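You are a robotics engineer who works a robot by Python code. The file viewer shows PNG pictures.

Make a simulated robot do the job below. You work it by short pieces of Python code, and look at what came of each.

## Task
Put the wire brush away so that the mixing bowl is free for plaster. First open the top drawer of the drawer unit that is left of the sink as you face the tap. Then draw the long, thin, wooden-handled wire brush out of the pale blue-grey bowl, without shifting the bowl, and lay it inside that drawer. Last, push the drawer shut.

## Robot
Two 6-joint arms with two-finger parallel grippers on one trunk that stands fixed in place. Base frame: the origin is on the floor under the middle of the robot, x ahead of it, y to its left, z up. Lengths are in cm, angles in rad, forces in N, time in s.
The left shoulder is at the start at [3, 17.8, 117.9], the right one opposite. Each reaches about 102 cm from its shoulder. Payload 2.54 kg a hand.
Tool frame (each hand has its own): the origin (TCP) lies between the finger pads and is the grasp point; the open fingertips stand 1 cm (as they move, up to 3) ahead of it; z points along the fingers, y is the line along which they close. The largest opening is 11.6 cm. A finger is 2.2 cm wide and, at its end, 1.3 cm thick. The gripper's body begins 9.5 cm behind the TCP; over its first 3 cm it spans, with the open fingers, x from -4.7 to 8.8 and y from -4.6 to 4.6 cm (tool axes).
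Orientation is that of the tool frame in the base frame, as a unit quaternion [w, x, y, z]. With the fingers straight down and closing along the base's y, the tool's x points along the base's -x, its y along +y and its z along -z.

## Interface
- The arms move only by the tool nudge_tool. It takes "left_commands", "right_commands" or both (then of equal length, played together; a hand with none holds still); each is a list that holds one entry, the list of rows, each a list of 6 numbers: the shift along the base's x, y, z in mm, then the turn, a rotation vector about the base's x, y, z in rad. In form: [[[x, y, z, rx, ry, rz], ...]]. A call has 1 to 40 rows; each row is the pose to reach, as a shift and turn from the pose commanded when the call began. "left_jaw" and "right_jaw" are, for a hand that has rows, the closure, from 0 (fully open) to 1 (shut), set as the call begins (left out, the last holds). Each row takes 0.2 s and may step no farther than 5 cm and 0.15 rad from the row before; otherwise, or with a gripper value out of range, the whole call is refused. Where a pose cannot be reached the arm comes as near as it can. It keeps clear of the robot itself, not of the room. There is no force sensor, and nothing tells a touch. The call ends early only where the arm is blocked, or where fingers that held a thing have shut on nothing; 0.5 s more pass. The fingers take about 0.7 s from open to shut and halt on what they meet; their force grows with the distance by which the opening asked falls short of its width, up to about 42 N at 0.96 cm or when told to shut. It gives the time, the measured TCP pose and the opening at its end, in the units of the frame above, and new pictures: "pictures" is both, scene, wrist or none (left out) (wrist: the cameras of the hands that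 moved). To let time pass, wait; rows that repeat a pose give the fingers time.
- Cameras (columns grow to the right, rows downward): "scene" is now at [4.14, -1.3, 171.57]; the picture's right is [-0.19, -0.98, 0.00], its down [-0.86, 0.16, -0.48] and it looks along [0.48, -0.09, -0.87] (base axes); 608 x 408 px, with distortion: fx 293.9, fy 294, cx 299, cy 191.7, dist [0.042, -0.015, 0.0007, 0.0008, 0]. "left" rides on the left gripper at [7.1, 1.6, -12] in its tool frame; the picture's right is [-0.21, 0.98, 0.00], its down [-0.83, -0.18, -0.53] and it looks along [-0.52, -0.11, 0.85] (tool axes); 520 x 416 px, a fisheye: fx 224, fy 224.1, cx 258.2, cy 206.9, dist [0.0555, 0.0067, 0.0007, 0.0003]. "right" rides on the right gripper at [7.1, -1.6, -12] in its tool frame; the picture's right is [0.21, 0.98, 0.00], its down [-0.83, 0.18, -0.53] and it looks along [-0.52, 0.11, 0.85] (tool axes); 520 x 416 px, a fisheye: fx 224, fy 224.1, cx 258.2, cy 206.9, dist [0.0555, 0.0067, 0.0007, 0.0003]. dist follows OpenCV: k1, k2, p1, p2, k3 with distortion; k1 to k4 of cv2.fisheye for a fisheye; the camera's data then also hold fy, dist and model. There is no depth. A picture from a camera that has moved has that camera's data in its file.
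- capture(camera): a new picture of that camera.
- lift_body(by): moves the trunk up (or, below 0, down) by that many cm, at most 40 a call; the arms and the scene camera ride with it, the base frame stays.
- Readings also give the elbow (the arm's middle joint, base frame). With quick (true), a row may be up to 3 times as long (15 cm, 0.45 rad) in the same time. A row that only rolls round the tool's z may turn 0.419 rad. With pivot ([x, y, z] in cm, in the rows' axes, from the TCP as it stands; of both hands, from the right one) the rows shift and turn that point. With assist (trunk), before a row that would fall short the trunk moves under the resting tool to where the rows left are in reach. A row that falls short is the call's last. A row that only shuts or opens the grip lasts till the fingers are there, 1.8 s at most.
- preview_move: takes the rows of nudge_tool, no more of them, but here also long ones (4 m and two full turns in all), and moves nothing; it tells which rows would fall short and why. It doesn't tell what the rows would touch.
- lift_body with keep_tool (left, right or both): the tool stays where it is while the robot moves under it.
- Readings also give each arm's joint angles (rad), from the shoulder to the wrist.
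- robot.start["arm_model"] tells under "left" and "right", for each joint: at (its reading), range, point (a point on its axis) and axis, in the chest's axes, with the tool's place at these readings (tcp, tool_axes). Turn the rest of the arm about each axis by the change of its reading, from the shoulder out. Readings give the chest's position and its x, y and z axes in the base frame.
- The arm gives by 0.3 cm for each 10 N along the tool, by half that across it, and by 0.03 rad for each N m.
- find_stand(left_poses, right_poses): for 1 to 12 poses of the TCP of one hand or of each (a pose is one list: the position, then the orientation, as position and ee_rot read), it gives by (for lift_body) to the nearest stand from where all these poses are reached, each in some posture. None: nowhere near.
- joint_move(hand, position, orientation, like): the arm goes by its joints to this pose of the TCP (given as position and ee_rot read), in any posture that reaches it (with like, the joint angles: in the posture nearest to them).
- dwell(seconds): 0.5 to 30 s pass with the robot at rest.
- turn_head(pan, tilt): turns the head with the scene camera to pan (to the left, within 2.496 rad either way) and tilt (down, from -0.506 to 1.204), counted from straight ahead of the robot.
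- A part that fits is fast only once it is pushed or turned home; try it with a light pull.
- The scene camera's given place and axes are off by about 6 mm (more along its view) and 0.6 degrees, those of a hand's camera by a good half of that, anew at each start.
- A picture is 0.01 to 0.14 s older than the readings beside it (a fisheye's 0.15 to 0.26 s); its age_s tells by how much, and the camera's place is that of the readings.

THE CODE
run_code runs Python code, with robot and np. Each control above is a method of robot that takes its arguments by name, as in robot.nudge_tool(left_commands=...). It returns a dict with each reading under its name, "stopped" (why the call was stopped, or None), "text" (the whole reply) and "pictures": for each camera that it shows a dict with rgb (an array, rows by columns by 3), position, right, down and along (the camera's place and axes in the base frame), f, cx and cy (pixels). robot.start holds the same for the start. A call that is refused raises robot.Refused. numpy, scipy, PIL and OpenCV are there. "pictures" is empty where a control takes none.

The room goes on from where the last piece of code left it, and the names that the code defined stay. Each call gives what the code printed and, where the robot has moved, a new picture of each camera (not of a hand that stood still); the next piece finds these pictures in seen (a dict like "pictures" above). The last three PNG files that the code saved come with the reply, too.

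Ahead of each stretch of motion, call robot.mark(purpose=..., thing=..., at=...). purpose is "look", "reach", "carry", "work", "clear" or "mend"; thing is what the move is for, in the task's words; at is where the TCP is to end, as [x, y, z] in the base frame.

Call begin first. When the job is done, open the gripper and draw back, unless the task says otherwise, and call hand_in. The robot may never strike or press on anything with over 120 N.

Request:
begin()

```text
The code runs in /workdir/runs/start0.
clock: 0.0
left_position: [44.27, 17.64, 119.92]
left_ee_rot: [-0.001, 0.001, 1.0, 0.0]
left_grip_width: 11.61
left_joint angles: [-0.003, -0.016, 0.0, 1.836, 0.0, 1.569, 0.003]
left_elbow: [2.41, 17.87, 152.91]
right_position: [51.96, -23.59, 113.62]
right_ee_rot: [-0.001, 0.0, 1.0, 0.0]
right_grip_width: 11.58
right_joint angles: [0.117, 0.269, 0.0, 2.002, 0.0, 1.569, -0.117]
right_elbow: [12.14, -18.75, 152.08]
trunk travel left (down, up): [-22.7, 31.3]
chest position: [0.33, -0.09, 117.7]
chest axes: [[1.0, -0.0002, -0.0023], [0.0002, 1.0, 0.0001], [0.0023, -0.0001, 1.0]]
head pan, tilt: [-0.187, 1.063]
at 0 s; pictures: scene, right, left
```

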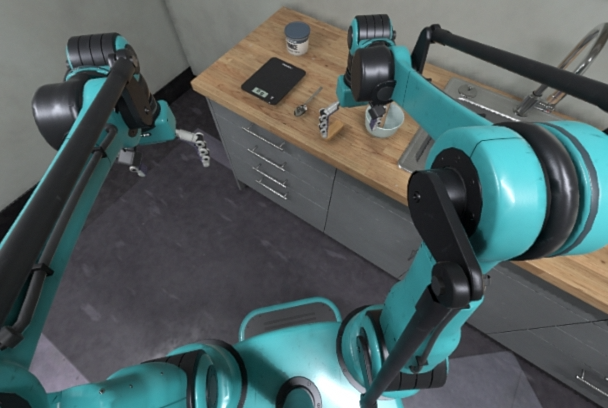

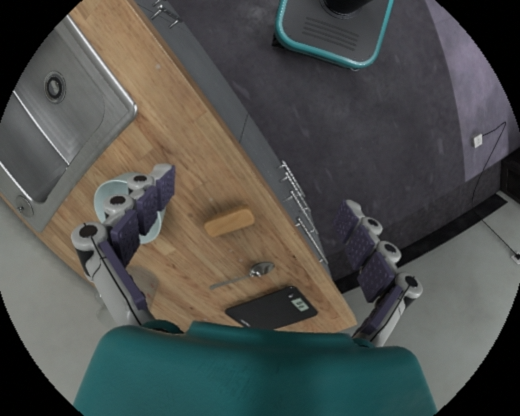

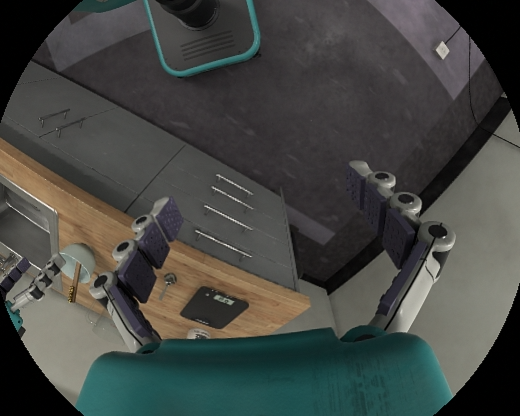

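```python
import cv2, os
from PIL import Image
S=robot.start
print(S.keys())
for k,v in S.items():
    if k not in('pictures',): print(k, v)
P0=S['pictures']
for k,p in P0.items():
    print(k,{a:b for a,b in p.items() if a!='rgb'})
    Image.fromarray(p['rgb']).resize((p['rgb'].shape[1]*3,p['rgb'].shape[0]*3),Image.LANCZOS).save(f'{k}0.png')
print(os.getcwd())
```

```text
dict_keys(['stopped', 'text', 'clock', 'left_position', 'left_ee_rot', 'left_grip_width', 'left_joint angles', 'left_elbow', 'right_position', 'right_ee_rot', 'right_grip_width', 'right_joint angles', 'right_elbow', 'trunk travel left (down, up)', 'chest position', 'chest axes', 'head pan, tilt', 'pictures', 'arm_model'])
stopped None
text clock: 0.0
left_position: [44.27, 17.64, 119.92]
left_ee_rot: [-0.001, 0.001, 1.0, 0.0]
left_grip_width: 11.61
left_joint angles: [-0.003, -0.016, 0.0, 1.836, 0.0, 1.569, 0.003]
left_elbow: [2.41, 17.87, 152.91]
right_position: [51.96, -23.59, 113.62]
right_ee_rot: [-0.001, 0.0, 1.0, 0.0]
right_grip_width: 11.58
right_joint angles: [0.117, 0.269, 0.0, 2.002, 0.0, 1.569, -0.117]
right_elbow: [12.14, -18.75, 152.08]
trunk travel left (down, up): [-22.7, 31.3]
chest position: [0.33, -0.09, 117.7]
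chest axes: [[1.0, -0.0002, -0.0023], [0.0002, 1.0, 0.0001], [0.0023, -0.0001, 1.0]]
head pan, tilt: [-0.187, 1.063]
clock 0.0
left_position [44.27, 17.64, 119.92]
left_ee_rot [-0.001, 0.001, 1.0, 0.0]
left_grip_width 11.61
left_joint angles [-0.003, -0.016, 0.0, 1.836, 0.0, 1.569, 0.003]
left_elbow [2.41, 17.87, 152.91]
right_position [51.96, -23.59, 113.62]
right_ee_rot [-0.001, 0.0, 1.0, 0.0]
right_grip_width 11.58
right_joint angles [0.117, 0.269, 0.0, 2.002, 0.0, 1.569, -0.117]
right_elbow [12.14, -18.75, 152.08]
trunk travel left (down, up) [-22.7, 31.3]
chest position [0.33, -0.09, 117.7]
chest axes [[1.0, -0.0002, -0.0023], [0.0002, 1.0, 0.0001], [0.0023, -0.0001, 1.0]]
head pan, tilt [-0.187, 1.063]
arm_model {'left': {'at': [-0.00401, -0.01641, 0.0, 1.83609, 0.0, 1.5694, 0.00384], 'range': [[-2.25147, 2.25147], [-0.90757, 1.46608], [0.0, 0.0], [0.48869, 2.9147], [-2.86234, 2.86234], [-2.00713, 2.00713], [-3.00197, 3.00197]], 'point': [[2.76, 17.83, -16.24], [2.72, 17.83, 0.14], [2.52, 17.83, 10.74], [2.06, 17.84, 35.49], [33.58, 17.71, 27.0], [43.58, 17.67, 27.03], [43.6, 17.67, 20.53]], 'axis': [[-0.0023, 0.0001, 1.0], [0.0, 0.0, 0.0], [0.0, 0.0, 0.0], [0.0, 0.0, 0.0], [-1.0, 0.004, -0.0023], [0.004, 1.0, -0.0001], [-0.0038, 0.0001, 1.0]], 'slides': [False, False, False, False, False, False, False], 'tcp': [43.67, 17.67, 2.53], 'tool_axes': [[-1.0, 0.0002, -0.0038], [0.0002, 1.0, -0.0001], [0.0038, -0.0001, -1.0]]}, 'right': {'at': [0.11641, 0.26843, 0.0, 2.00154, 0.0, 1.5694, -0.11606], 'range': [[-2.25147, 2.25147], [-0.90757, 1.46608], [0.0, 0.0], [0.48869, 2.9147], [-2.86234, 2.86234], [-2.00713, 2.00713], [-3.00197, 3.00197]], 'point': [[2.76, -17.8, -16.23], [2.72, -17.8, 0.14], [5.49, -18.12, 10.38], [11.96, -18.88, 34.26], [41.45, -22.32, 20.7], [51.38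, -23.49, 20.72], [51.4, -23.49, 14.22]], 'axis': [[0.0023, -0.0001, -1.0], [0.0, 0.0, 0.0], [0.0, 0.0, 0.0], [0.0, 0.0, 0.0], [0.9932, -0.1161, 0.0023], [0.1161, 0.9932, 0.0002], [0.0038, -0.0003, -1.0]], 'slides': [False, False, False, False, False, False, False], 'tcp': [51.47, -23.49, -3.78], 'tool_axes': [[-1.0, 0.0003, -0.0038], [0.0003, 1.0, -0.0002], [0.0038, -0.0003, -1.0]]}}
scene {'position': array([  4.14,  -1.3 , 171.57]), 'right': array([-1.854e-01, -9.827e-01,  3.000e-04]), 'down': array([-0.8594,  0.162 , -0.4849]), 'along': array([ 0.4764, -0.0902, -0.8746]), 'f': 293.9, 'cx': 299.0, 'cy': 191.7, 'fy': 294.0, 'dist': array([ 0.042 , -0.015 ,  0.0007,  0.0008,  0.    ]), 'model': 'radial', 'age_s': 0.096}
right {'position': array([ 45.02, -24.96, 125.74]), 'right': array([-2.140e-01,  9.768e-01,  8.000e-04]), 'down': array([0.8264, 0.1806, 0.5332]), 'along': array([ 0.5207,  0.1149, -0.8459]), 'f': 224.0, 'cx': 258.2, 'cy': 206.9, 'fy': 224.1, 'dist': array([0.0555, 0.0067, 0.0007, 0.0003]), 'model': 'fisheye', 'age_s': 0.243}
left {'position': array([ 37.05,  19.19, 132.02]), 'right': array([ 2.140e-01,  9.768e-01, -9.000e-04]), 'down': array([ 0.8275, -0.1808,  0.5317]), 'along': array([ 0.5192, -0.1145, -0.8469]), 'f': 224.0, 'cx': 258.2, 'cy': 206.9, 'fy': 224.1, 'dist': array([0.0555, 0.0067, 0.0007, 0.0003]), 'model': 'fisheye', 'age_s': 0.233}
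/workdir/runs/start0
at 0 s; pictures: scene0.png, right0.png, left0.png
```

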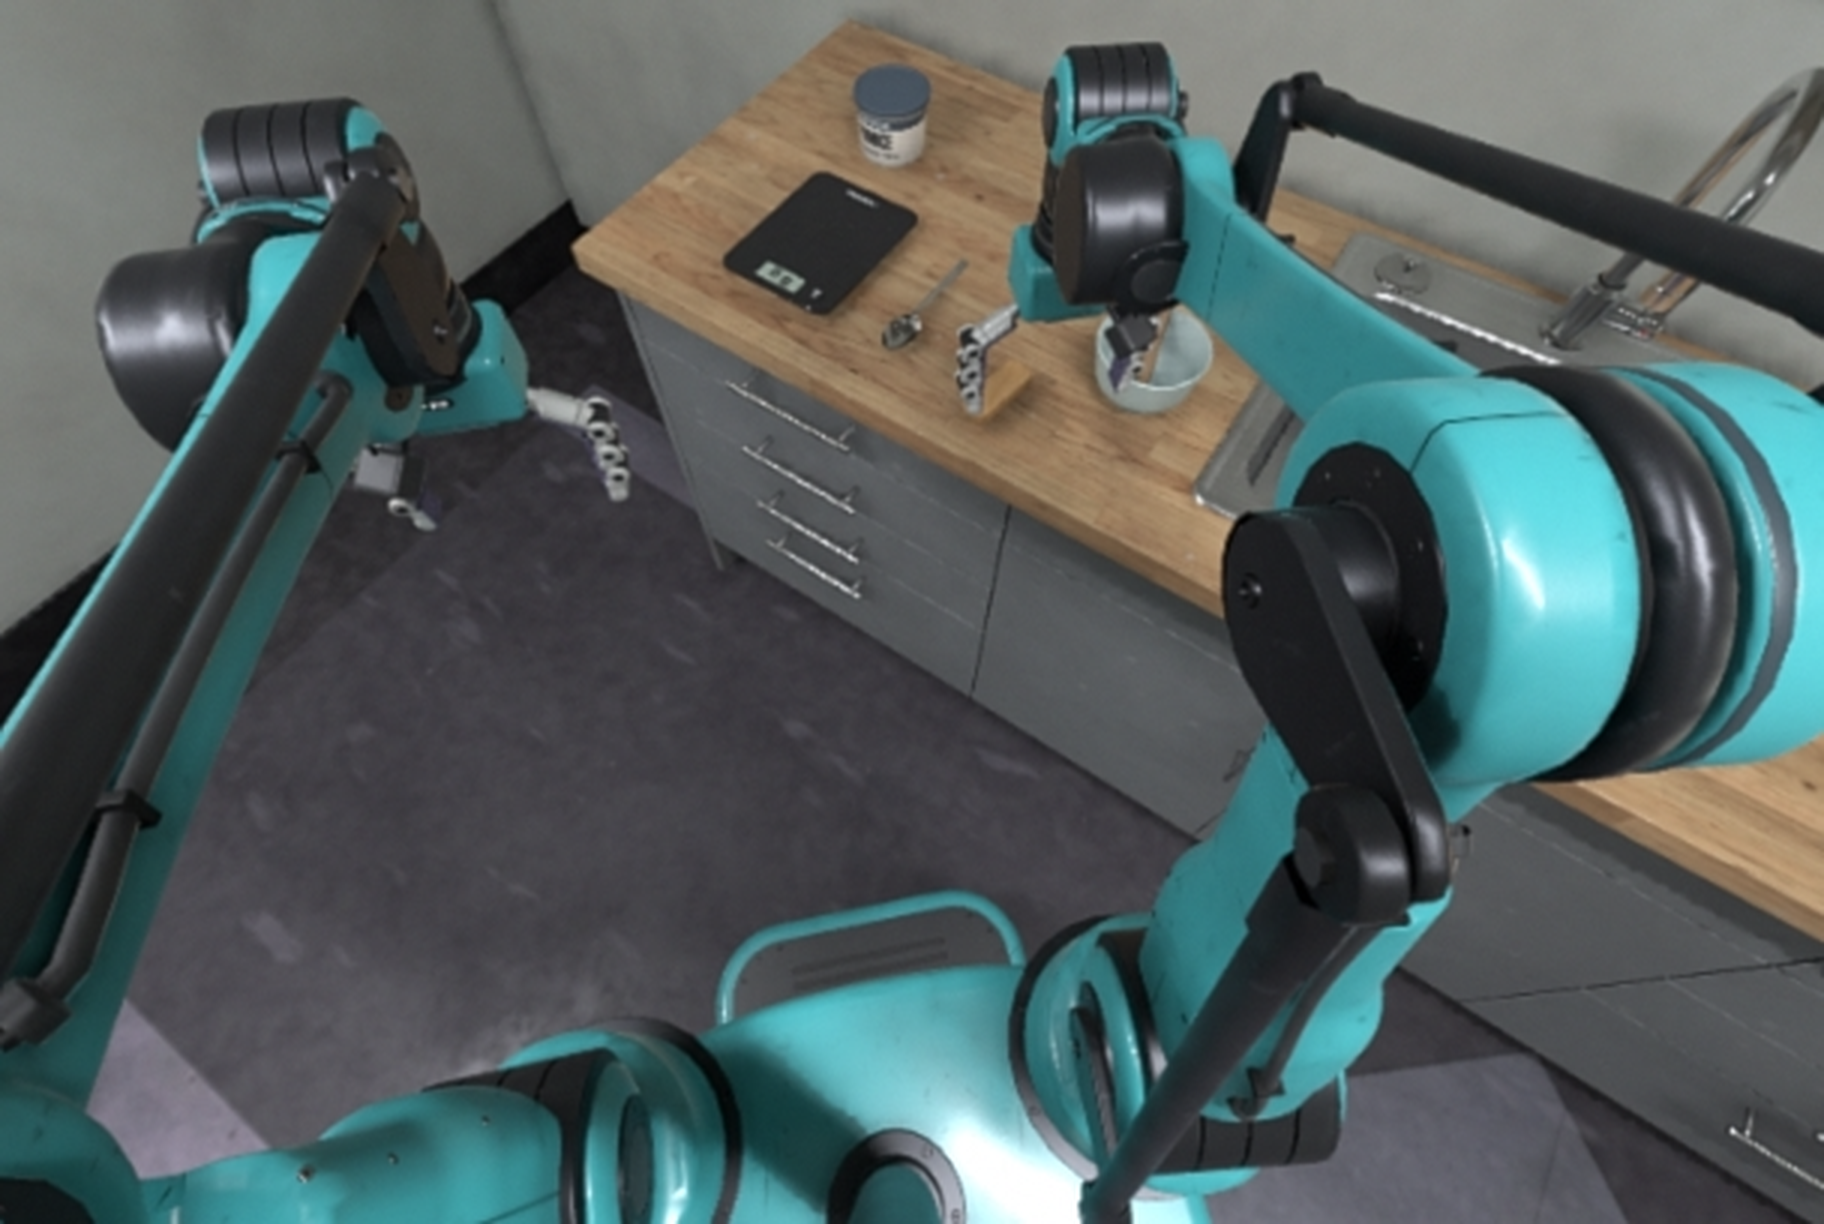

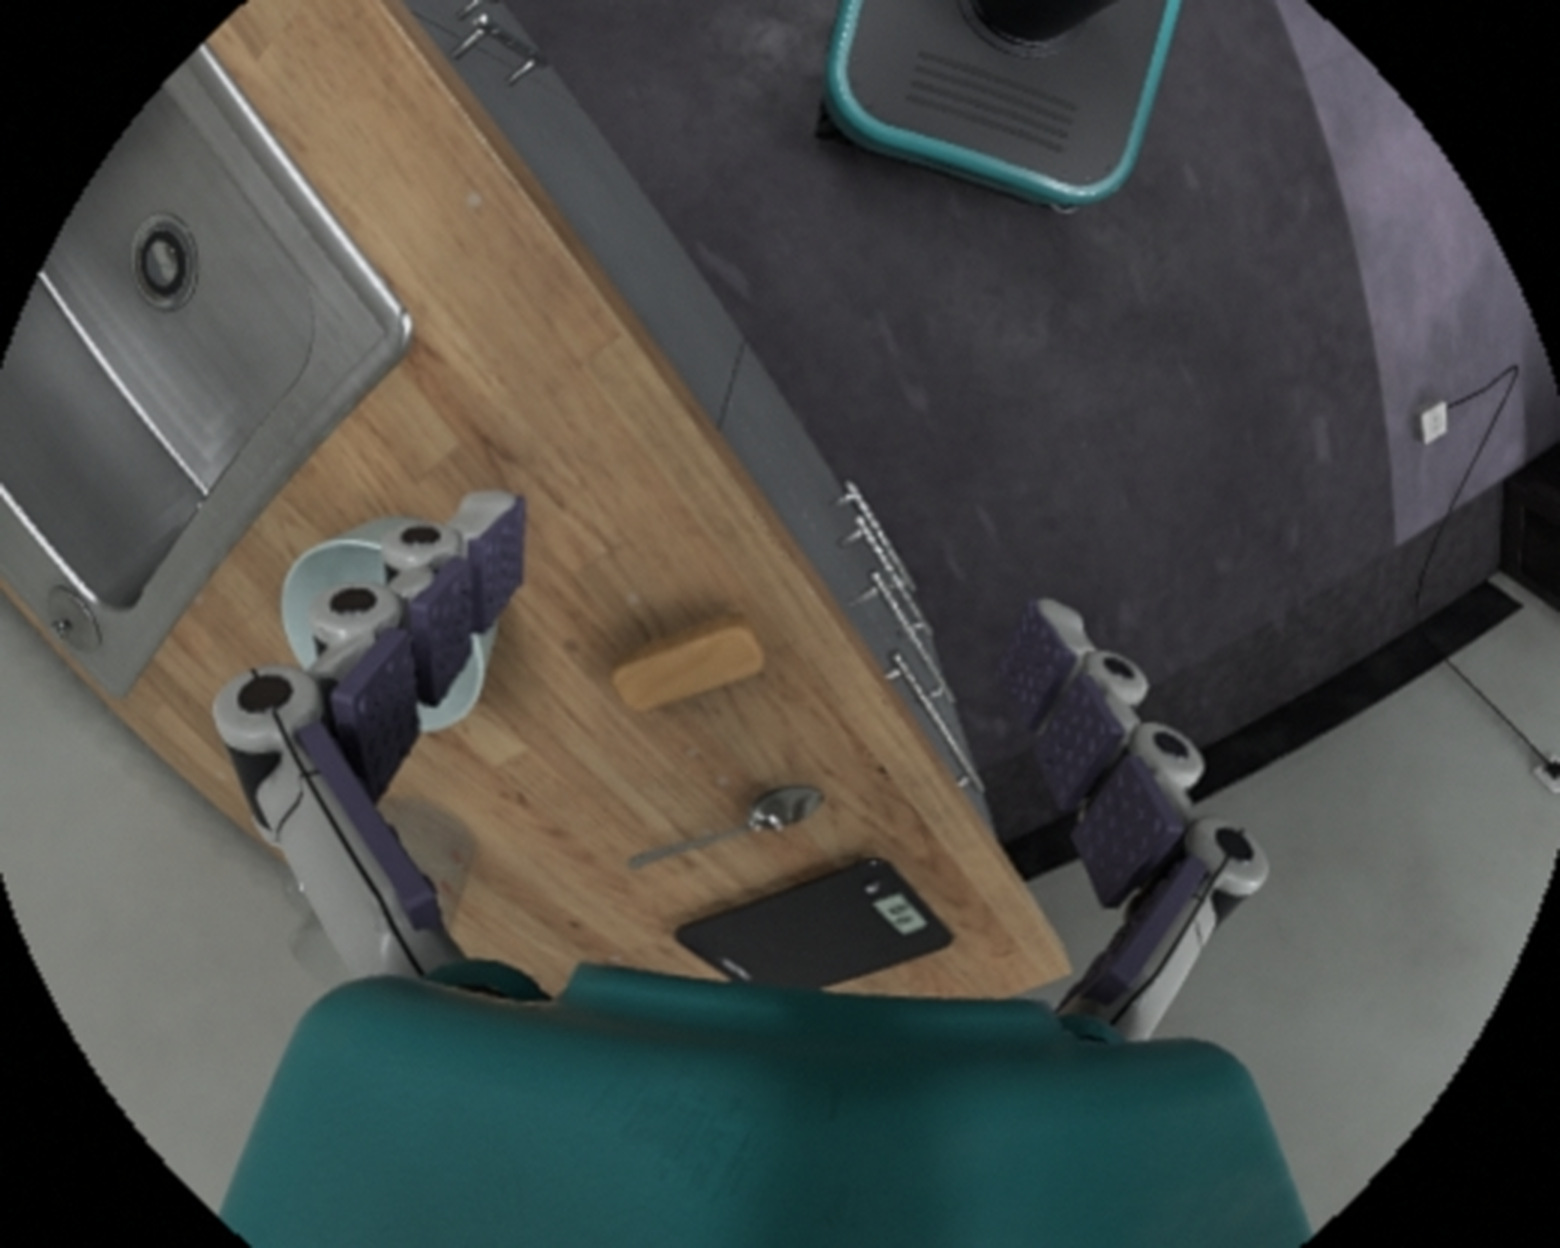

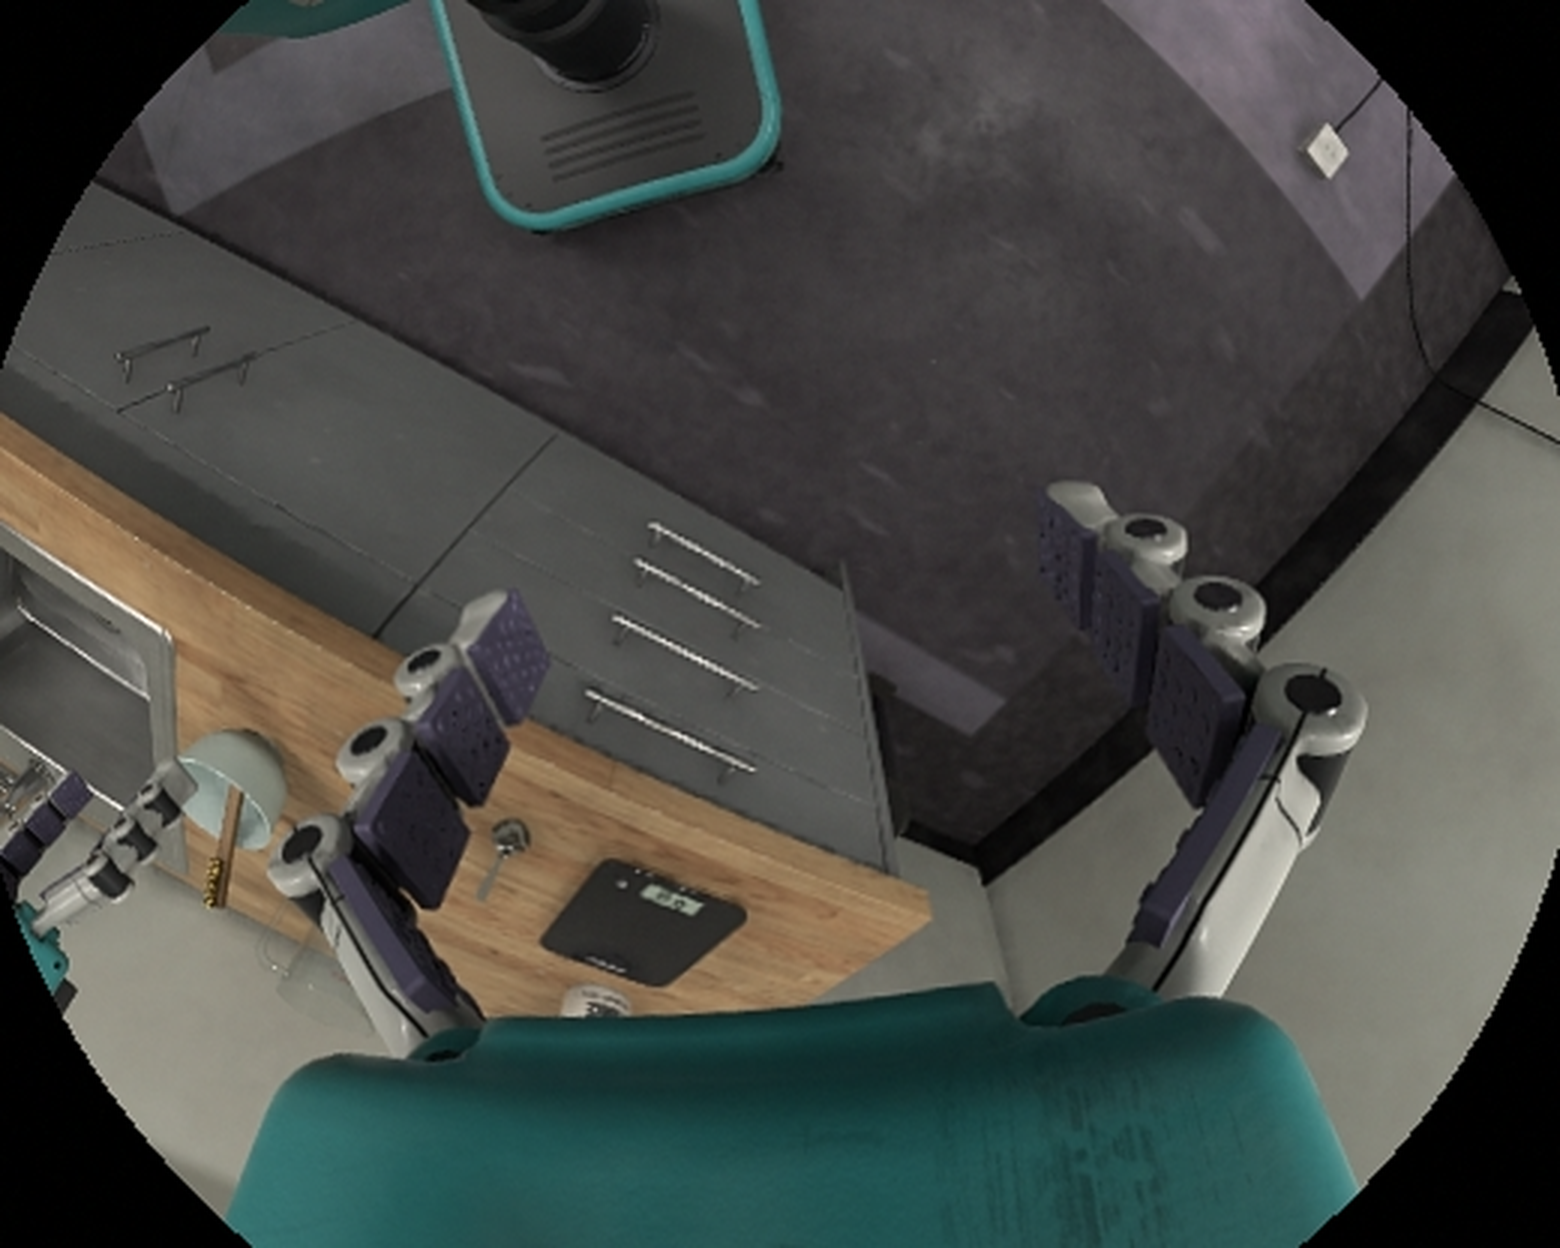

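```python
from scipy.spatial.transform import Rotation as Rot
np.set_printoptions(precision=3,suppress=True)
def K(p): return np.array([[p['f'],0,p['cx']],[0,p['fy'],p['cy']],[0,0,1.]])
def CR(p): return np.array([p['right'],p['down'],p['along']]).T
def ray(p,uv):
    a=np.array(uv,float).reshape(1,1,2)
    if p['model']=='fisheye':
        x=(uv[0]-p['cx'])/p['f']; y=(uv[1]-p['cy'])/p['fy']; td=np.hypot(x,y); t=td; k=p['dist']
        for _ in range(30): t=td/(1+k[0]*t**2+k[1]*t**4+k[2]*t**6+k[3]*t**8)
        d=np.array([x/td*np.sin(t),y/td*np.sin(t),np.cos(t)])
    else:
        n=cv2.undistortPoints(a,K(p),np.array(p['dist']))[0,0]; d=np.array([n[0],n[1],1])
    d=CR(p)@d
    return np.array(p['position'],float),d/np.linalg.norm(d)
def proj(p,X):
    X=np.array(X,float); sh=X.shape[:-1]
    c=(X.reshape(-1,3)-p['position'])@CR(p); k=p['dist']
    if p['model']=='fisheye':
        r=np.hypot(c[:,0],c[:,1])+1e-9; t=np.arctan2(r,c[:,2]); td=t*(1+k[0]*t**2+k[1]*t**4+k[2]*t**6+k[3]*t**8)
        x=c[:,0]/r*td; y=c[:,1]/r*td
    else:
        a=c[:,0]/c[:,2]; b=c[:,1]/c[:,2]; r2=a*a+b*b; f=1+k[0]*r2+k[1]*r2**2+k[4]*r2**3
        x=a*f+2*k[2]*a*b+k[3]*(r2+2*a*a); y=b*f+k[2]*(r2+2*b*b)+2*k[3]*a*b
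    return np.stack([x*p['f']+p['cx'],y*p['fy']+p['cy']],-1).reshape(sh+(2,))
def tri(obs):
    A=np.zeros((3,3));b=np.zeros(3)
    for p,uv in obs:
        o,d=ray(p,uv); M=np.eye(3)-np.outer(d,d); A+=M;b+=M@o
    X=np.linalg.solve(A,b)
    return X,[np.round(proj(p,X)-uv,1) for p,uv in obs]
def onplane(p,uv,n,c):
    o,d=ray(p,uv); n=np.array(n,float); return o+d*(c-o@n)/(d@n)
def u3(x,y,s=3): return np.array([(x+.5)/s-.5,(y+.5)/s-.5])
def crop(p,box,s,name,pts=None):
    x0,y0,x1,y1=box
    im=np.array(Image.fromarray(p['rgb'][y0:y1,x0:x1]).resize(((x1-x0)*s,(y1-y0)*s),Image.BICUBIC)).copy()
    st=10
    for x in range((x0//st+1)*st,x1,st):
        X=int((x-x0+.5)*s); cv2.line(im,(X,0),(X,8),(255,255,0),1); cv2.putText(im,str(x),(X-12,20),0,.4,(255,255,0),1)
    for y in range((y0//st+1)*st,y1,st):
        Y=int((y-y0+.5)*s); cv2.line(im,(0,Y),(8,Y),(255,255,0),1); cv2.putText(im,str(y),(10,Y+4),0,.4,(255,255,0),1)
    if pts is not None:
        for q in proj(p,np.array(pts)):
            cv2.circle(im,(int((q[0]-x0+.5)*s),int((q[1]-y0+.5)*s)),2,(255,0,0),-1)
    Image.fromarray(im).save(name)
s0,r0,l0=P0['scene'],P0['right'],P0['left']
pts={
'h_far':[(s0,u3(726,384)),(l0,u3(756,770)),(r0,u3(976,786))],
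'h_near':[(s0,u3(850,449)),(l0,u3(586,692)),(r0,u3(893,655))],
'h2_far':[(s0,u3(742,447)),(l0,u3(758,689))],
'h2_near':[(s0,u3(855,512)),(l0,u3(613,618)),(r0,u3(874,574))],
'corner_top':[(s0,u3(573,245)),(l0,u3(932,915)),(r0,u3(1071,972))],
'sinkcorner':[(s0,u3(1196,497)),(l0,u3(168,630)),(r0,u3(410,320))],
'spoon_end':[(s0,u3(965,262)),(l0,u3(480,900)),(r0,u3(630,864))],
'display':[(s0,u3(780,277)),(l0,u3(672,899)),(r0,u3(900,914))],
'gap_bottom':[(s0,u3(972,695)),(l0,u3(556,436)),(r0,u3(745,342))],
}
T={}
for k,o in pts.items():
    T[k],e=tri(o); print(k,T[k],e)
crop(l0,(30,220,150,350),9,'a.png')
crop(s0,(340,80,430,150),12,'b.png')
crop(r0,(70,150,200,340),7,'c.png')
```

```text
h_far [88.714  6.044 78.579] [array([ 1.5, -0.3]), array([1.3, 0.7]), array([ 1., -1.])]
h_near [73.787 -8.364 79.785] [array([ 0.5, -0.2]), array([0.8, 1.6]), array([ 0.7, -2.1])]
h2_far [85.371  6.398 68.242] [array([0.1, 0.7]), array([0.1, 0.8])]
h2_near [73.536 -8.307 65.704] [array([ 0.3, -0.6]), array([0.7, 1. ]), array([ 0.5, -2. ])]
corner_top [104.899  22.643  90.457] [array([1.1, 0.2]), array([1.2, 1.6]), array([ 0.4, -1.4])]
sinkcorner [ 51.648 -43.573  90.615] [array([0.1, 0.8]), array([0.7, 2.1]), array([ 0.2, -2.5])]
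spoon_end [ 91.632 -26.87   91.304] [array([0.7, 0.2]), array([0.3, 1.3]), array([ 0.9, -1.2])]
display [91.901 -3.304 92.67 ] [array([ 1.3, -0. ]), array([1. , 1.4]), array([ 1.1, -1.5])]
gap_bottom [ 61.144 -26.198  17.227] [array([ 0.1, -0.6]), array([0.8, 0.9]), array([ 0.1, -1.9])]
at 0 s; pictures: a.png, b.png, c.png
```

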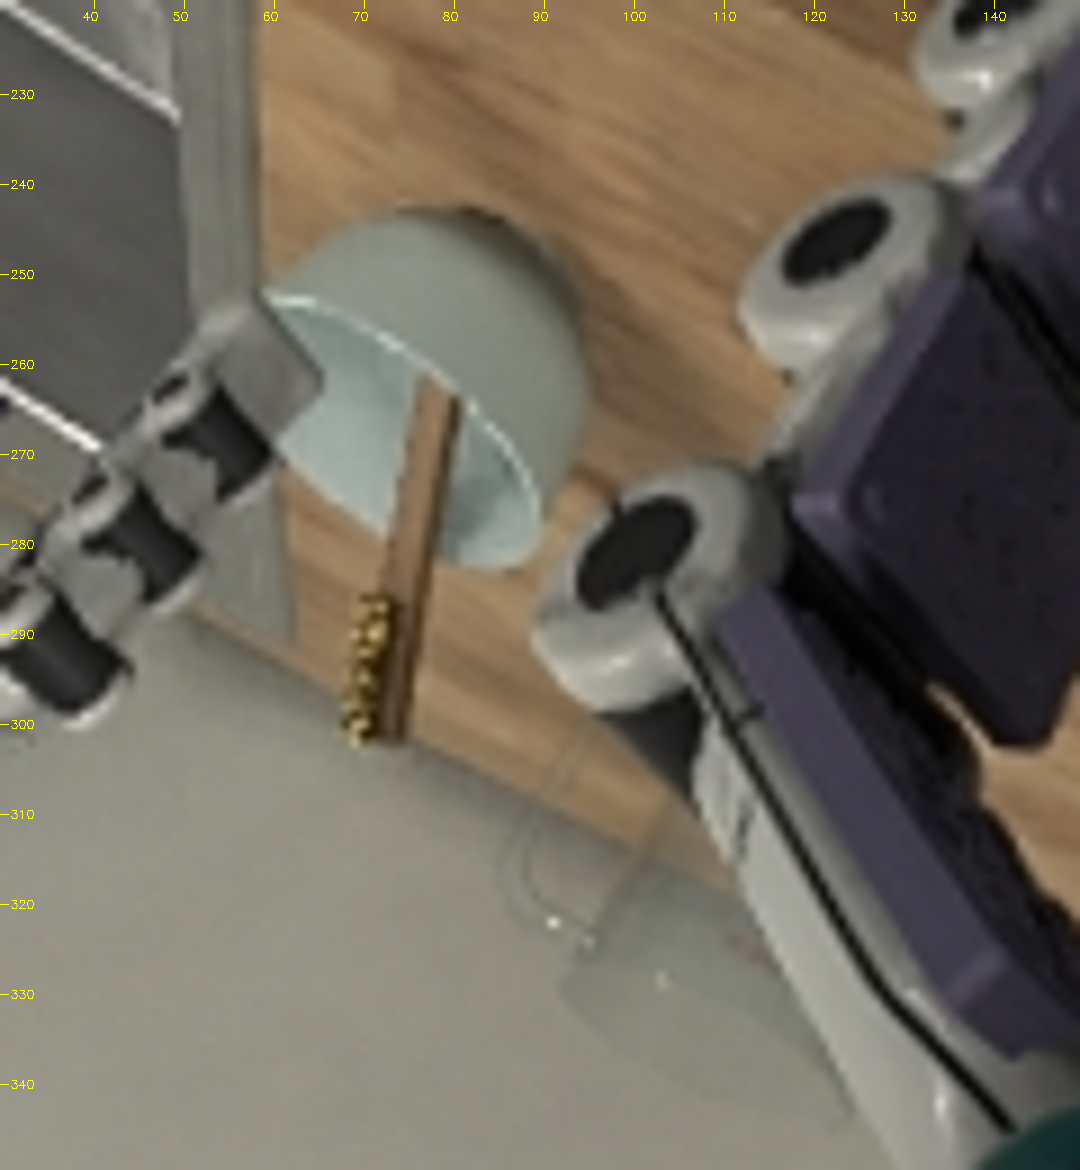

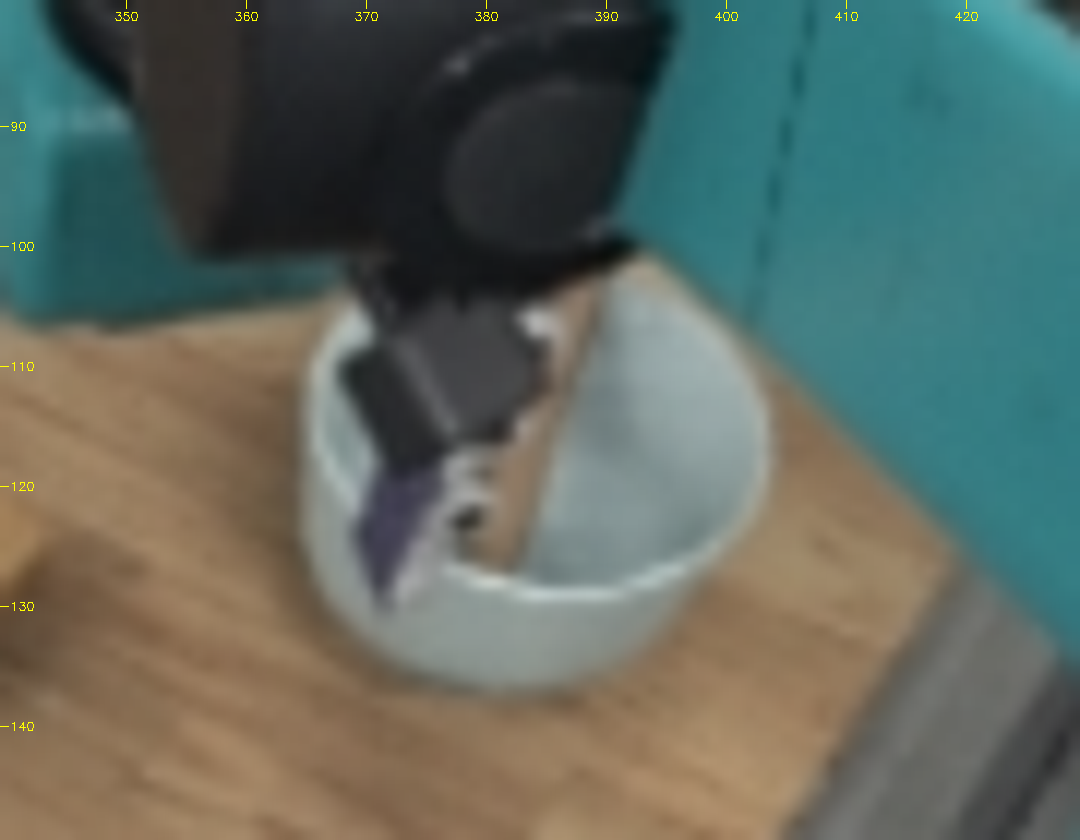

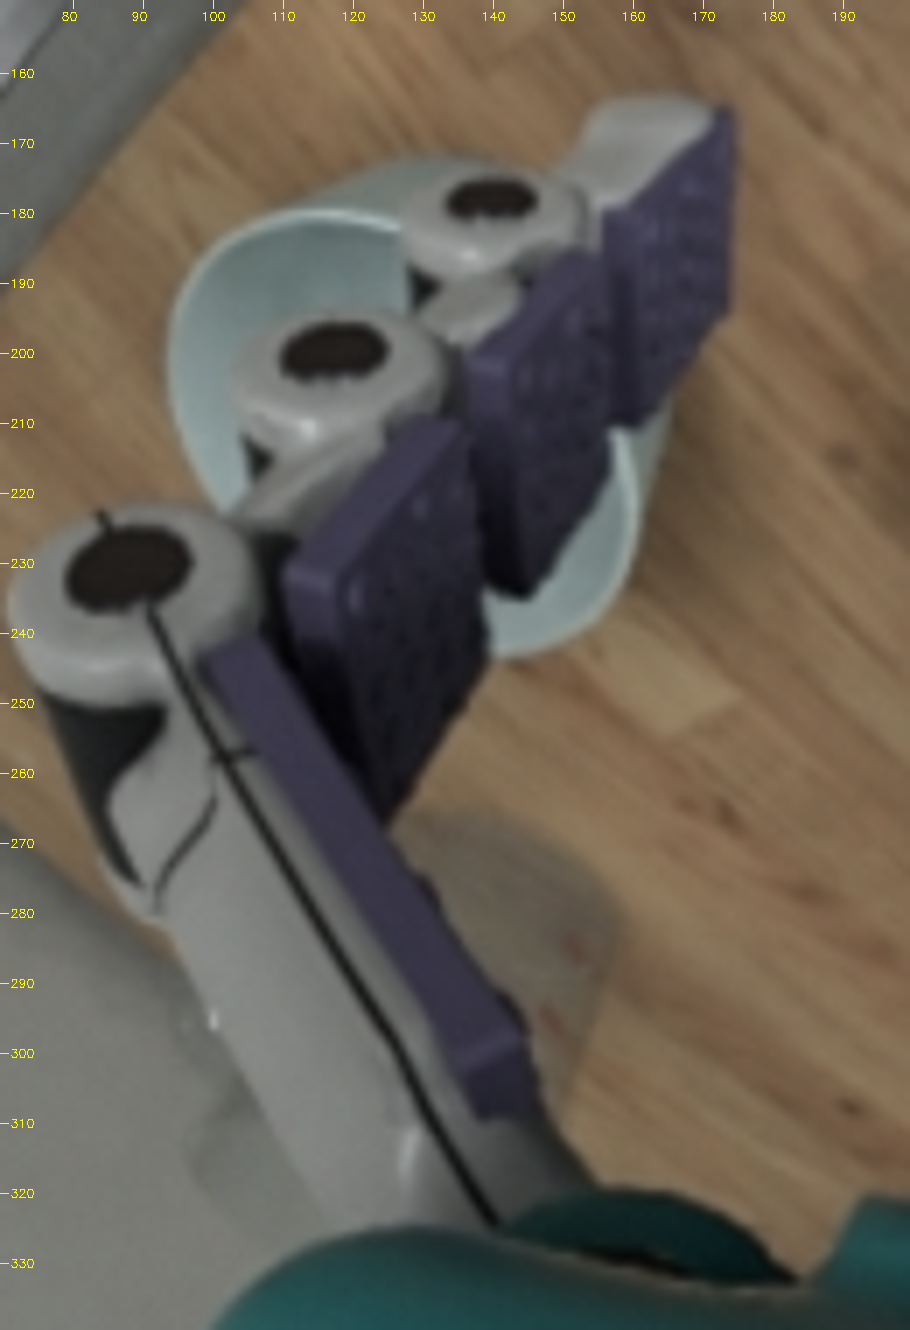

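```python
crop(l0,(180,160,320,320),8,'a.png')
crop(s0,(180,50,350,240),7,'b.png')
crop(r0,(260,140,370,335),7,'c.png')
```

```text
at 0 s; pictures: a.png, b.png, c.png
```

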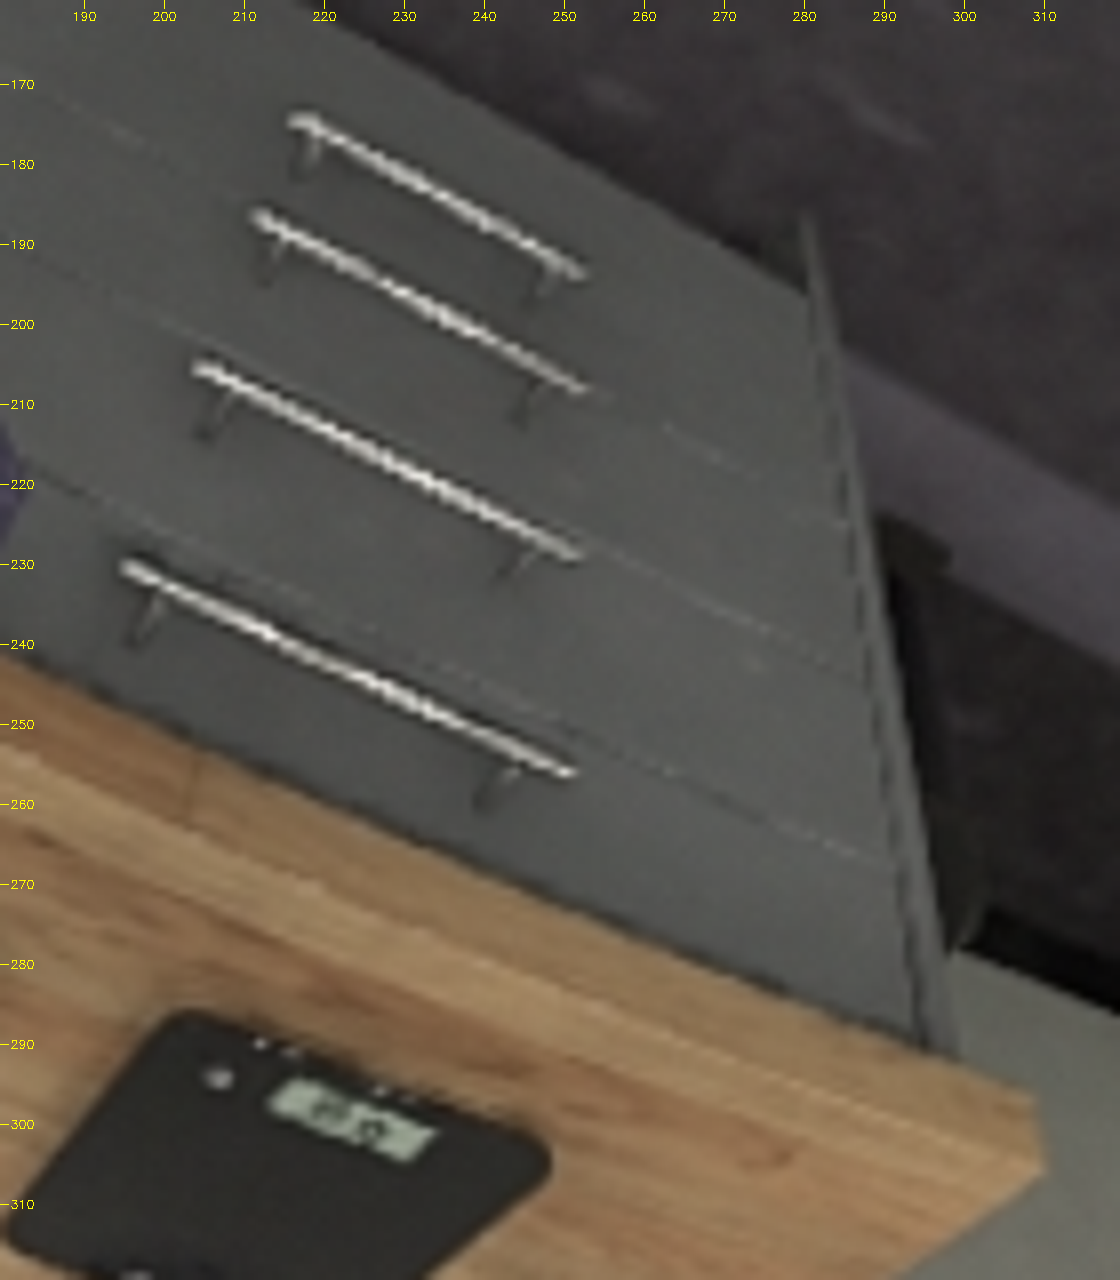

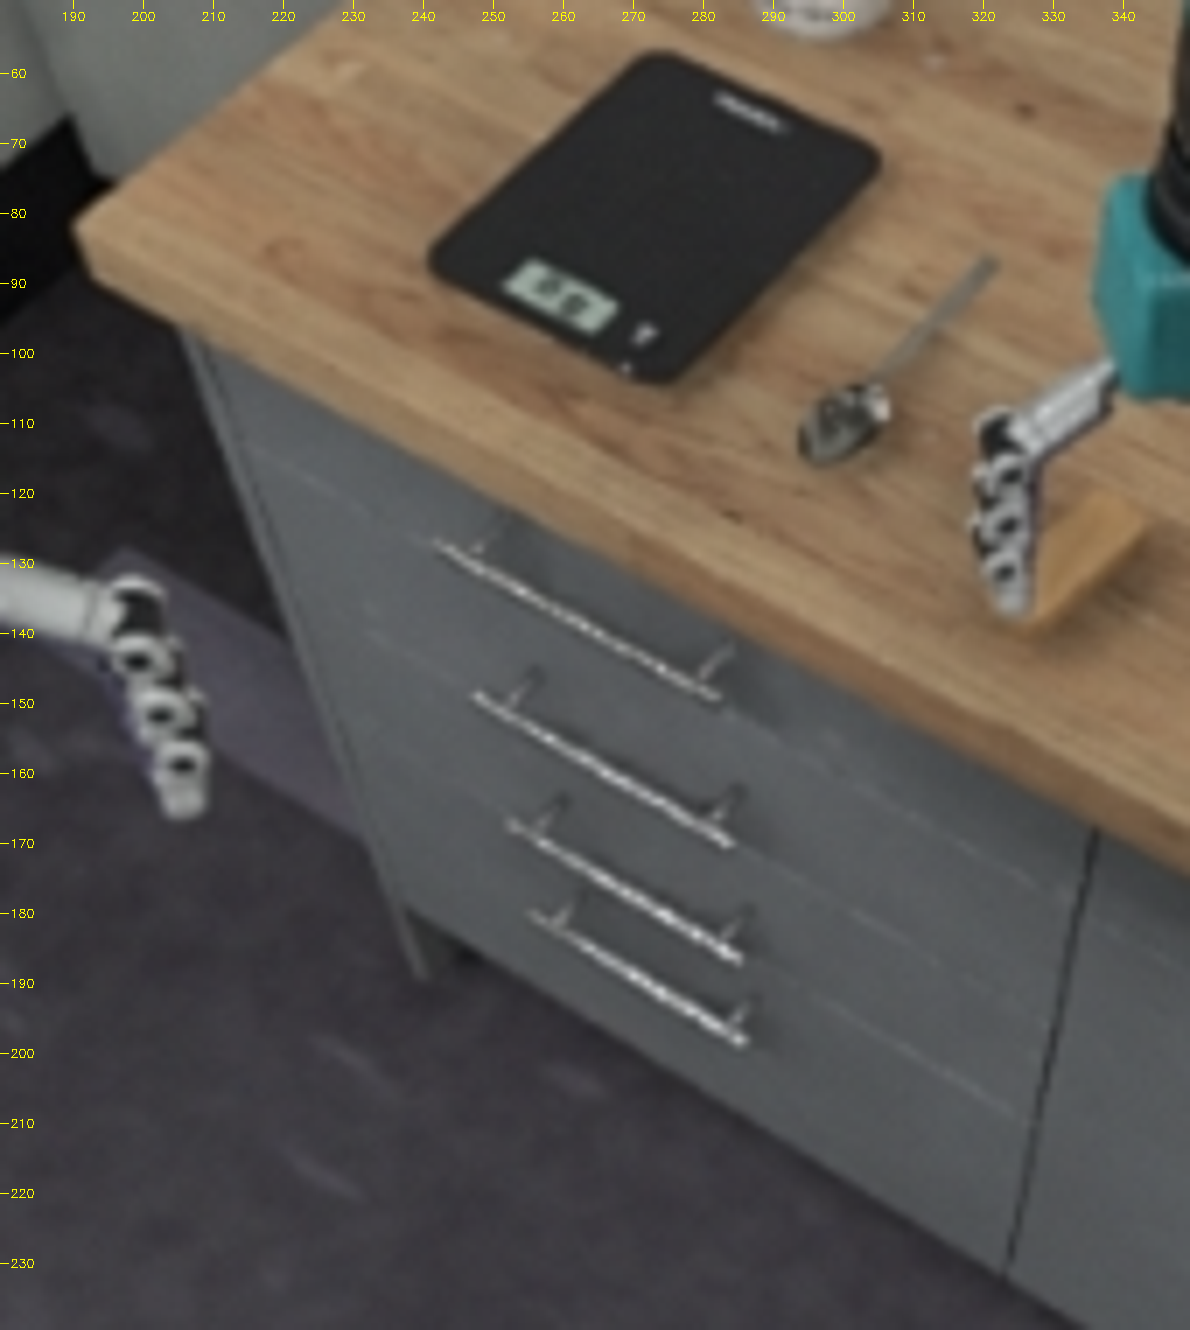

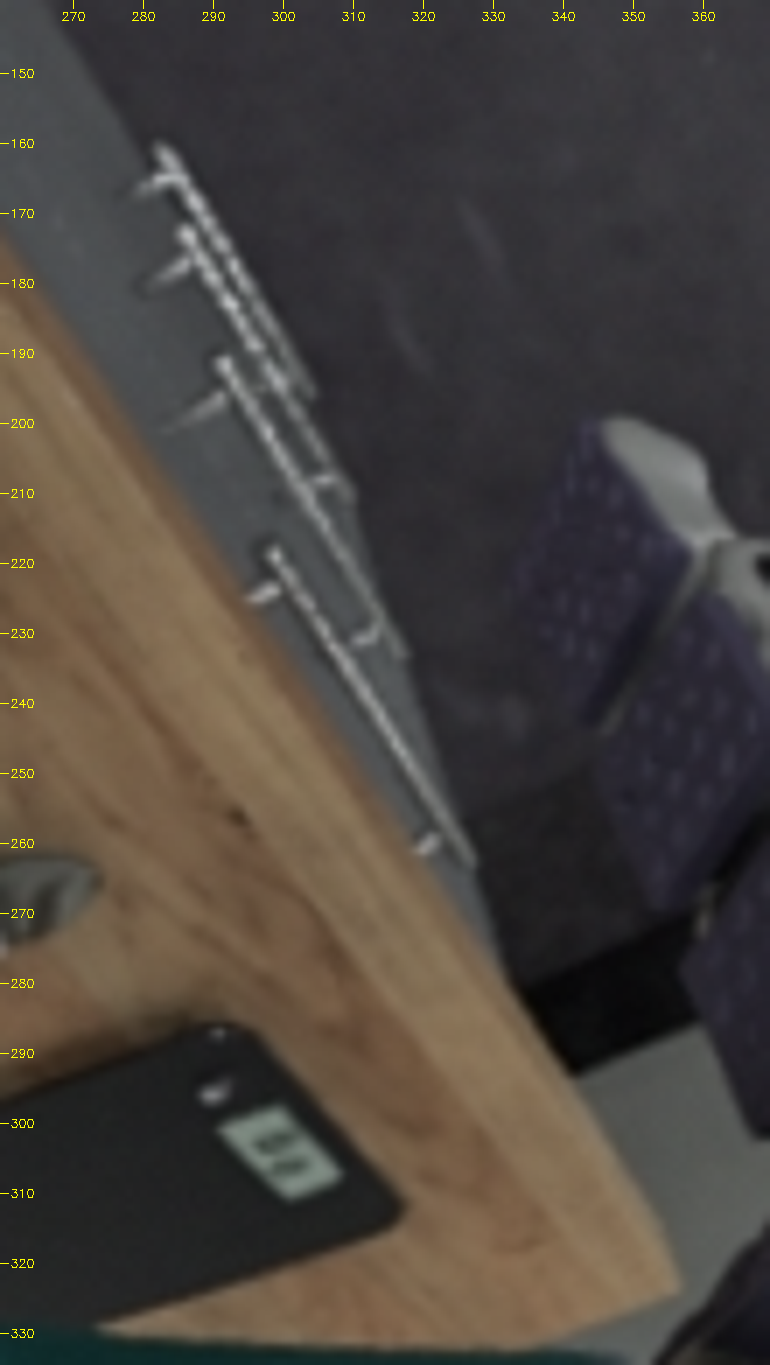

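```python
from scipy.optimize import least_squares
def cp(box,s): return lambda x,y: np.array([box[0]+x/s-.5,box[1]+y/s-.5])
L=cp((180,160),8); Sx=cp((180,50),7); Rr=cp((260,140),7)
def adj(p,e):
    q=dict(p); R=CR(p); R2=R@Rot.from_rotvec(e[3:]).as_matrix()
    q['position']=p['position']+R@e[:3]; q['right'],q['down'],q['along']=R2.T; return q
OBS=[]
def ob(name,cam,p,uv): OBS.append((name,cam,p,np.array(uv,float)))
def ob3(name,s=None,l=None,r=None):
    if s is not None: ob(name,'scene',s0,s)
    if l is not None: ob(name,'left',l0,l)
    if r is not None: ob(name,'right',r0,r)
ob3('h1f',Sx(433,540),L(577,772),Rr(475,866))
ob3('h1n',Sx(722,698),L(121,565),Rr(270,546))
ob3('h2f',Sx(471,693),L(583,557),Rr(407,657))
ob3('h2n',Sx(735,846),L(194,365),Rr(220,356))
ob3('h3f',Sx(505,821),L(587,390),Rr(354,500))
ob3('h3n',Sx(744,962),L(251,213),Rr(180,225))
ob3('h4f',Sx(528,911),L(586,276),Rr(316,397))
ob3('h4n',Sx(748,1044),L(289,117),Rr(158,143))
ob3('ctop',Sx(73,226),L(1047,1168),Rr(683,1290))
ob3('disp',Sx(561,297),L(353,1120),Rr(281,1153))
ob3('btn',Sx(645,333),L(219,1078),Rr(212,1094))
ob3('spoon',Sx(992,260),u3(480,900),u3(630,864))
ob3('gapb',Sx(1006,1275),u3(556,436),u3(745,342))
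ob3('knot',Sx(733,515),None,Rr(237,817))
ob3('foot',Sx(423,980),L(806,216))
ob3('p1n',Sx(731,647),L(134,643))
ob3('p1f',None,L(480,808))
ob3('p2n',Sx(738,790),L(203,437),Rr(165,430))
ob3('p2f',Sx(535,672),L(500,585))
ob3('cbot',Sx(95,282),L(1034,1100))
ob3('sinkc',u3(1196,497),u3(168,630),u3(410,320))
def frame(a): return np.array([np.cos(a),np.sin(a),0]),np.array([-np.sin(a),np.cos(a),0])
def solve(verbose=True):
    names=sorted(set(o[0] for o in OBS))
    free=[n for n in names if not(n[0] in'hp' and n[1].isdigit())]
    X0=[tri([(o[2],o[3]) for o in OBS if o[0]==n])[0] for n in free]
    x0=np.r_[np.zeros(18),0.85,-61,52,10,79,65,50,36,3,8,np.ravel(X0)]
    def unpack(x):
        E=dict(scene=x[:6],left=x[6:12],right=x[12:18]); a,hn,hu,hl=x[18:22]; hz=x[22:26]; so,pl=x[26:28]
        U,N=frame(a); X={n:x[28+3*i:31+3*i] for i,n in enumerate(free)}
        for i in range(4):
            for s,sg in(('f',1),('n',-1)):
                X[f'h{i+1}{s}']=U*(hu+sg*hl)+N*hn+[0,0,hz[i]]
                X[f'h{i+1}j{s}']=U*(hu+sg*pl)+N*hn+[0,0,hz[i]]
                X[f'p{i+1}{s}']=U*(hu+sg*pl)+N*(hn-so)+[0,0,hz[i]]
        return E,X
    def res(x):
        E,X=unpack(x); r=[]
        for n,c,p,uv in OBS: r+=list((proj(adj(p,E[c]),X[n])-uv)/.45)
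        r+=list(E['scene']/np.array([.35,.35,.6,.007,.007,.007]))
        for c in('left','right'): r+=list(E[c]/np.array([.2,.2,.3,.004,.004,.004]))
        r.append(X['foot'][2]/.5)
        return np.array(r)
    o=least_squares(res,x0,loss='soft_l1',f_scale=2); E,X=unpack(o.x); U,N=frame(o.x[18])
    if verbose:
        print('cost',o.cost,E,o.x[18:28]); print('sd',np.sqrt(np.diag(np.linalg.inv(o.jac.T@o.jac)))[18:28])
        for n in names: print(n,X[n],'u,n',round(X[n]@U,2),round(X[n]@N,2),[np.round(proj(adj(p,E[c]),X[n])-uv,1) for m,c,p,uv in OBS if m==n])
    return E,X,U,N,o.x
E,X,U,N,xx=solve()
```

```text
cost 23.118200924771305 {'scene': array([0.049, 0.042, 0.275, 0.001, 0.002, 0.004]), 'left': array([ 0.083,  0.204,  0.088, -0.005,  0.004, -0.001]), 'right': array([ 0.015, -0.191, -0.191,  0.004,  0.002, -0.001])} [  0.791 -58.211  55.953  10.138  79.874  65.413  50.958  38.783   3.621
   8.015]
sd [0.005 0.353 0.429 0.082 0.451 0.56  0.687 0.802 0.103 0.092]
btn [88.299 -7.315 92.941] u,n 56.86 -67.95 [array([ 0.1, -0.2]), array([ 0. , -0.1]), array([ 0.1, -0.1])]
cbot [102.737  22.4    88.525] u,n 88.14 -57.34 [array([-0.3, -0.3]), array([-0.3, -0.3])]
ctop [104.441  22.607  90.94 ] u,n 89.49 -58.4 [array([ 0.2, -0.2]), array([ 0.1, -0.2]), array([0.1, 0.1])]
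disp [92.075 -3.31  92.623] u,n 62.36 -67.82 [array([ 0.1, -0.1]), array([ 0. , -0.2]), array([0. , 0.1])]
foot [106.798  19.266  -0.049] u,n 88.77 -62.43 [array([-0.3,  0.1]), array([-0.3,  0.1])]
gapb [ 61.369 -26.142  16.801] u,n 24.54 -62.03 [array([-0. , -0.8]), array([ 0.2, -0.5]), array([-0.1, -0.2])]
h1f [87.86   6.1   79.874] u,n 66.09 -58.21 [array([0.3, 0.4]), array([-0.3,  0.4]), array([ 0.1, -0.1])]
h1n [73.609 -8.324 79.874] u,n 45.81 -58.21 [array([0. , 0.3]), array([-0.3, -0.3]), array([-0.2, -0.3])]
h2f [87.86   6.1   65.413] u,n 66.09 -58.21 [array([0.4, 0.5]), array([-0.2,  0. ]), array([-0. ,  0.1])]
h2n [73.609 -8.324 65.413] u,n 45.81 -58.21 [array([-0.2, -0.3]), array([-0. , -0.4]), array([-0.3, -0.1])]
h3f [87.86   6.1   50.958] u,n 66.09 -58.21 [array([0.1, 0.3]), array([-0. ,  0.1]), array([-0.2,  0.1])]
h3n [73.609 -8.324 50.958] u,n 45.81 -58.21 [array([-0.1, -0. ]), array([ 0., -0.]), array([0.3, 0.1])]
h4f [87.86   6.1   38.783] u,n 66.09 -58.21 [array([0.1, 0.3]), array([0.6, 0.5]), array([-0.1,  0.1])]
h4n [73.609 -8.324 38.783] u,n 45.81 -58.21 [array([0.3, 0.2]), array([ 0.1, -0.1]), array([0.2, 0.2])]
knot [76.818 -9.967 90.86 ] u,n 46.9 -61.65 [array([-0. , -0.1]), array([ 0., -0.])]
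p1f [88.943  2.044 79.874] u,n 63.97 -61.83 [array([ 0.7, -0.1])]
p1n [77.677 -9.358 79.874] u,n 47.94 -61.83 [array([-0.4, -1. ]), array([-0.1,  0.5])]
p2f [88.943  2.044 65.413] u,n 63.97 -61.83 [array([0. , 0.2]), array([0.5, 0.4])]
p2n [77.677 -9.358 65.413] u,n 47.94 -61.83 [array([ 0.2, -0.3]), array([-0.1,  0.3]), array([ 0.8, -0.1])]
sinkc [ 51.813 -43.873  90.182] u,n 5.21 -67.69 [array([-0.2,  0.6]), array([-0.1,  0.3]), array([-0.1,  0.1])]
spoon [ 92.255 -27.036  90.908] u,n 45.61 -84.63 [array([-0.3, -0. ]), array([-0.1, -0.1]), array([-0.1,  0.1])]
at 0 s; pictures: none, as the robot has not moved
```

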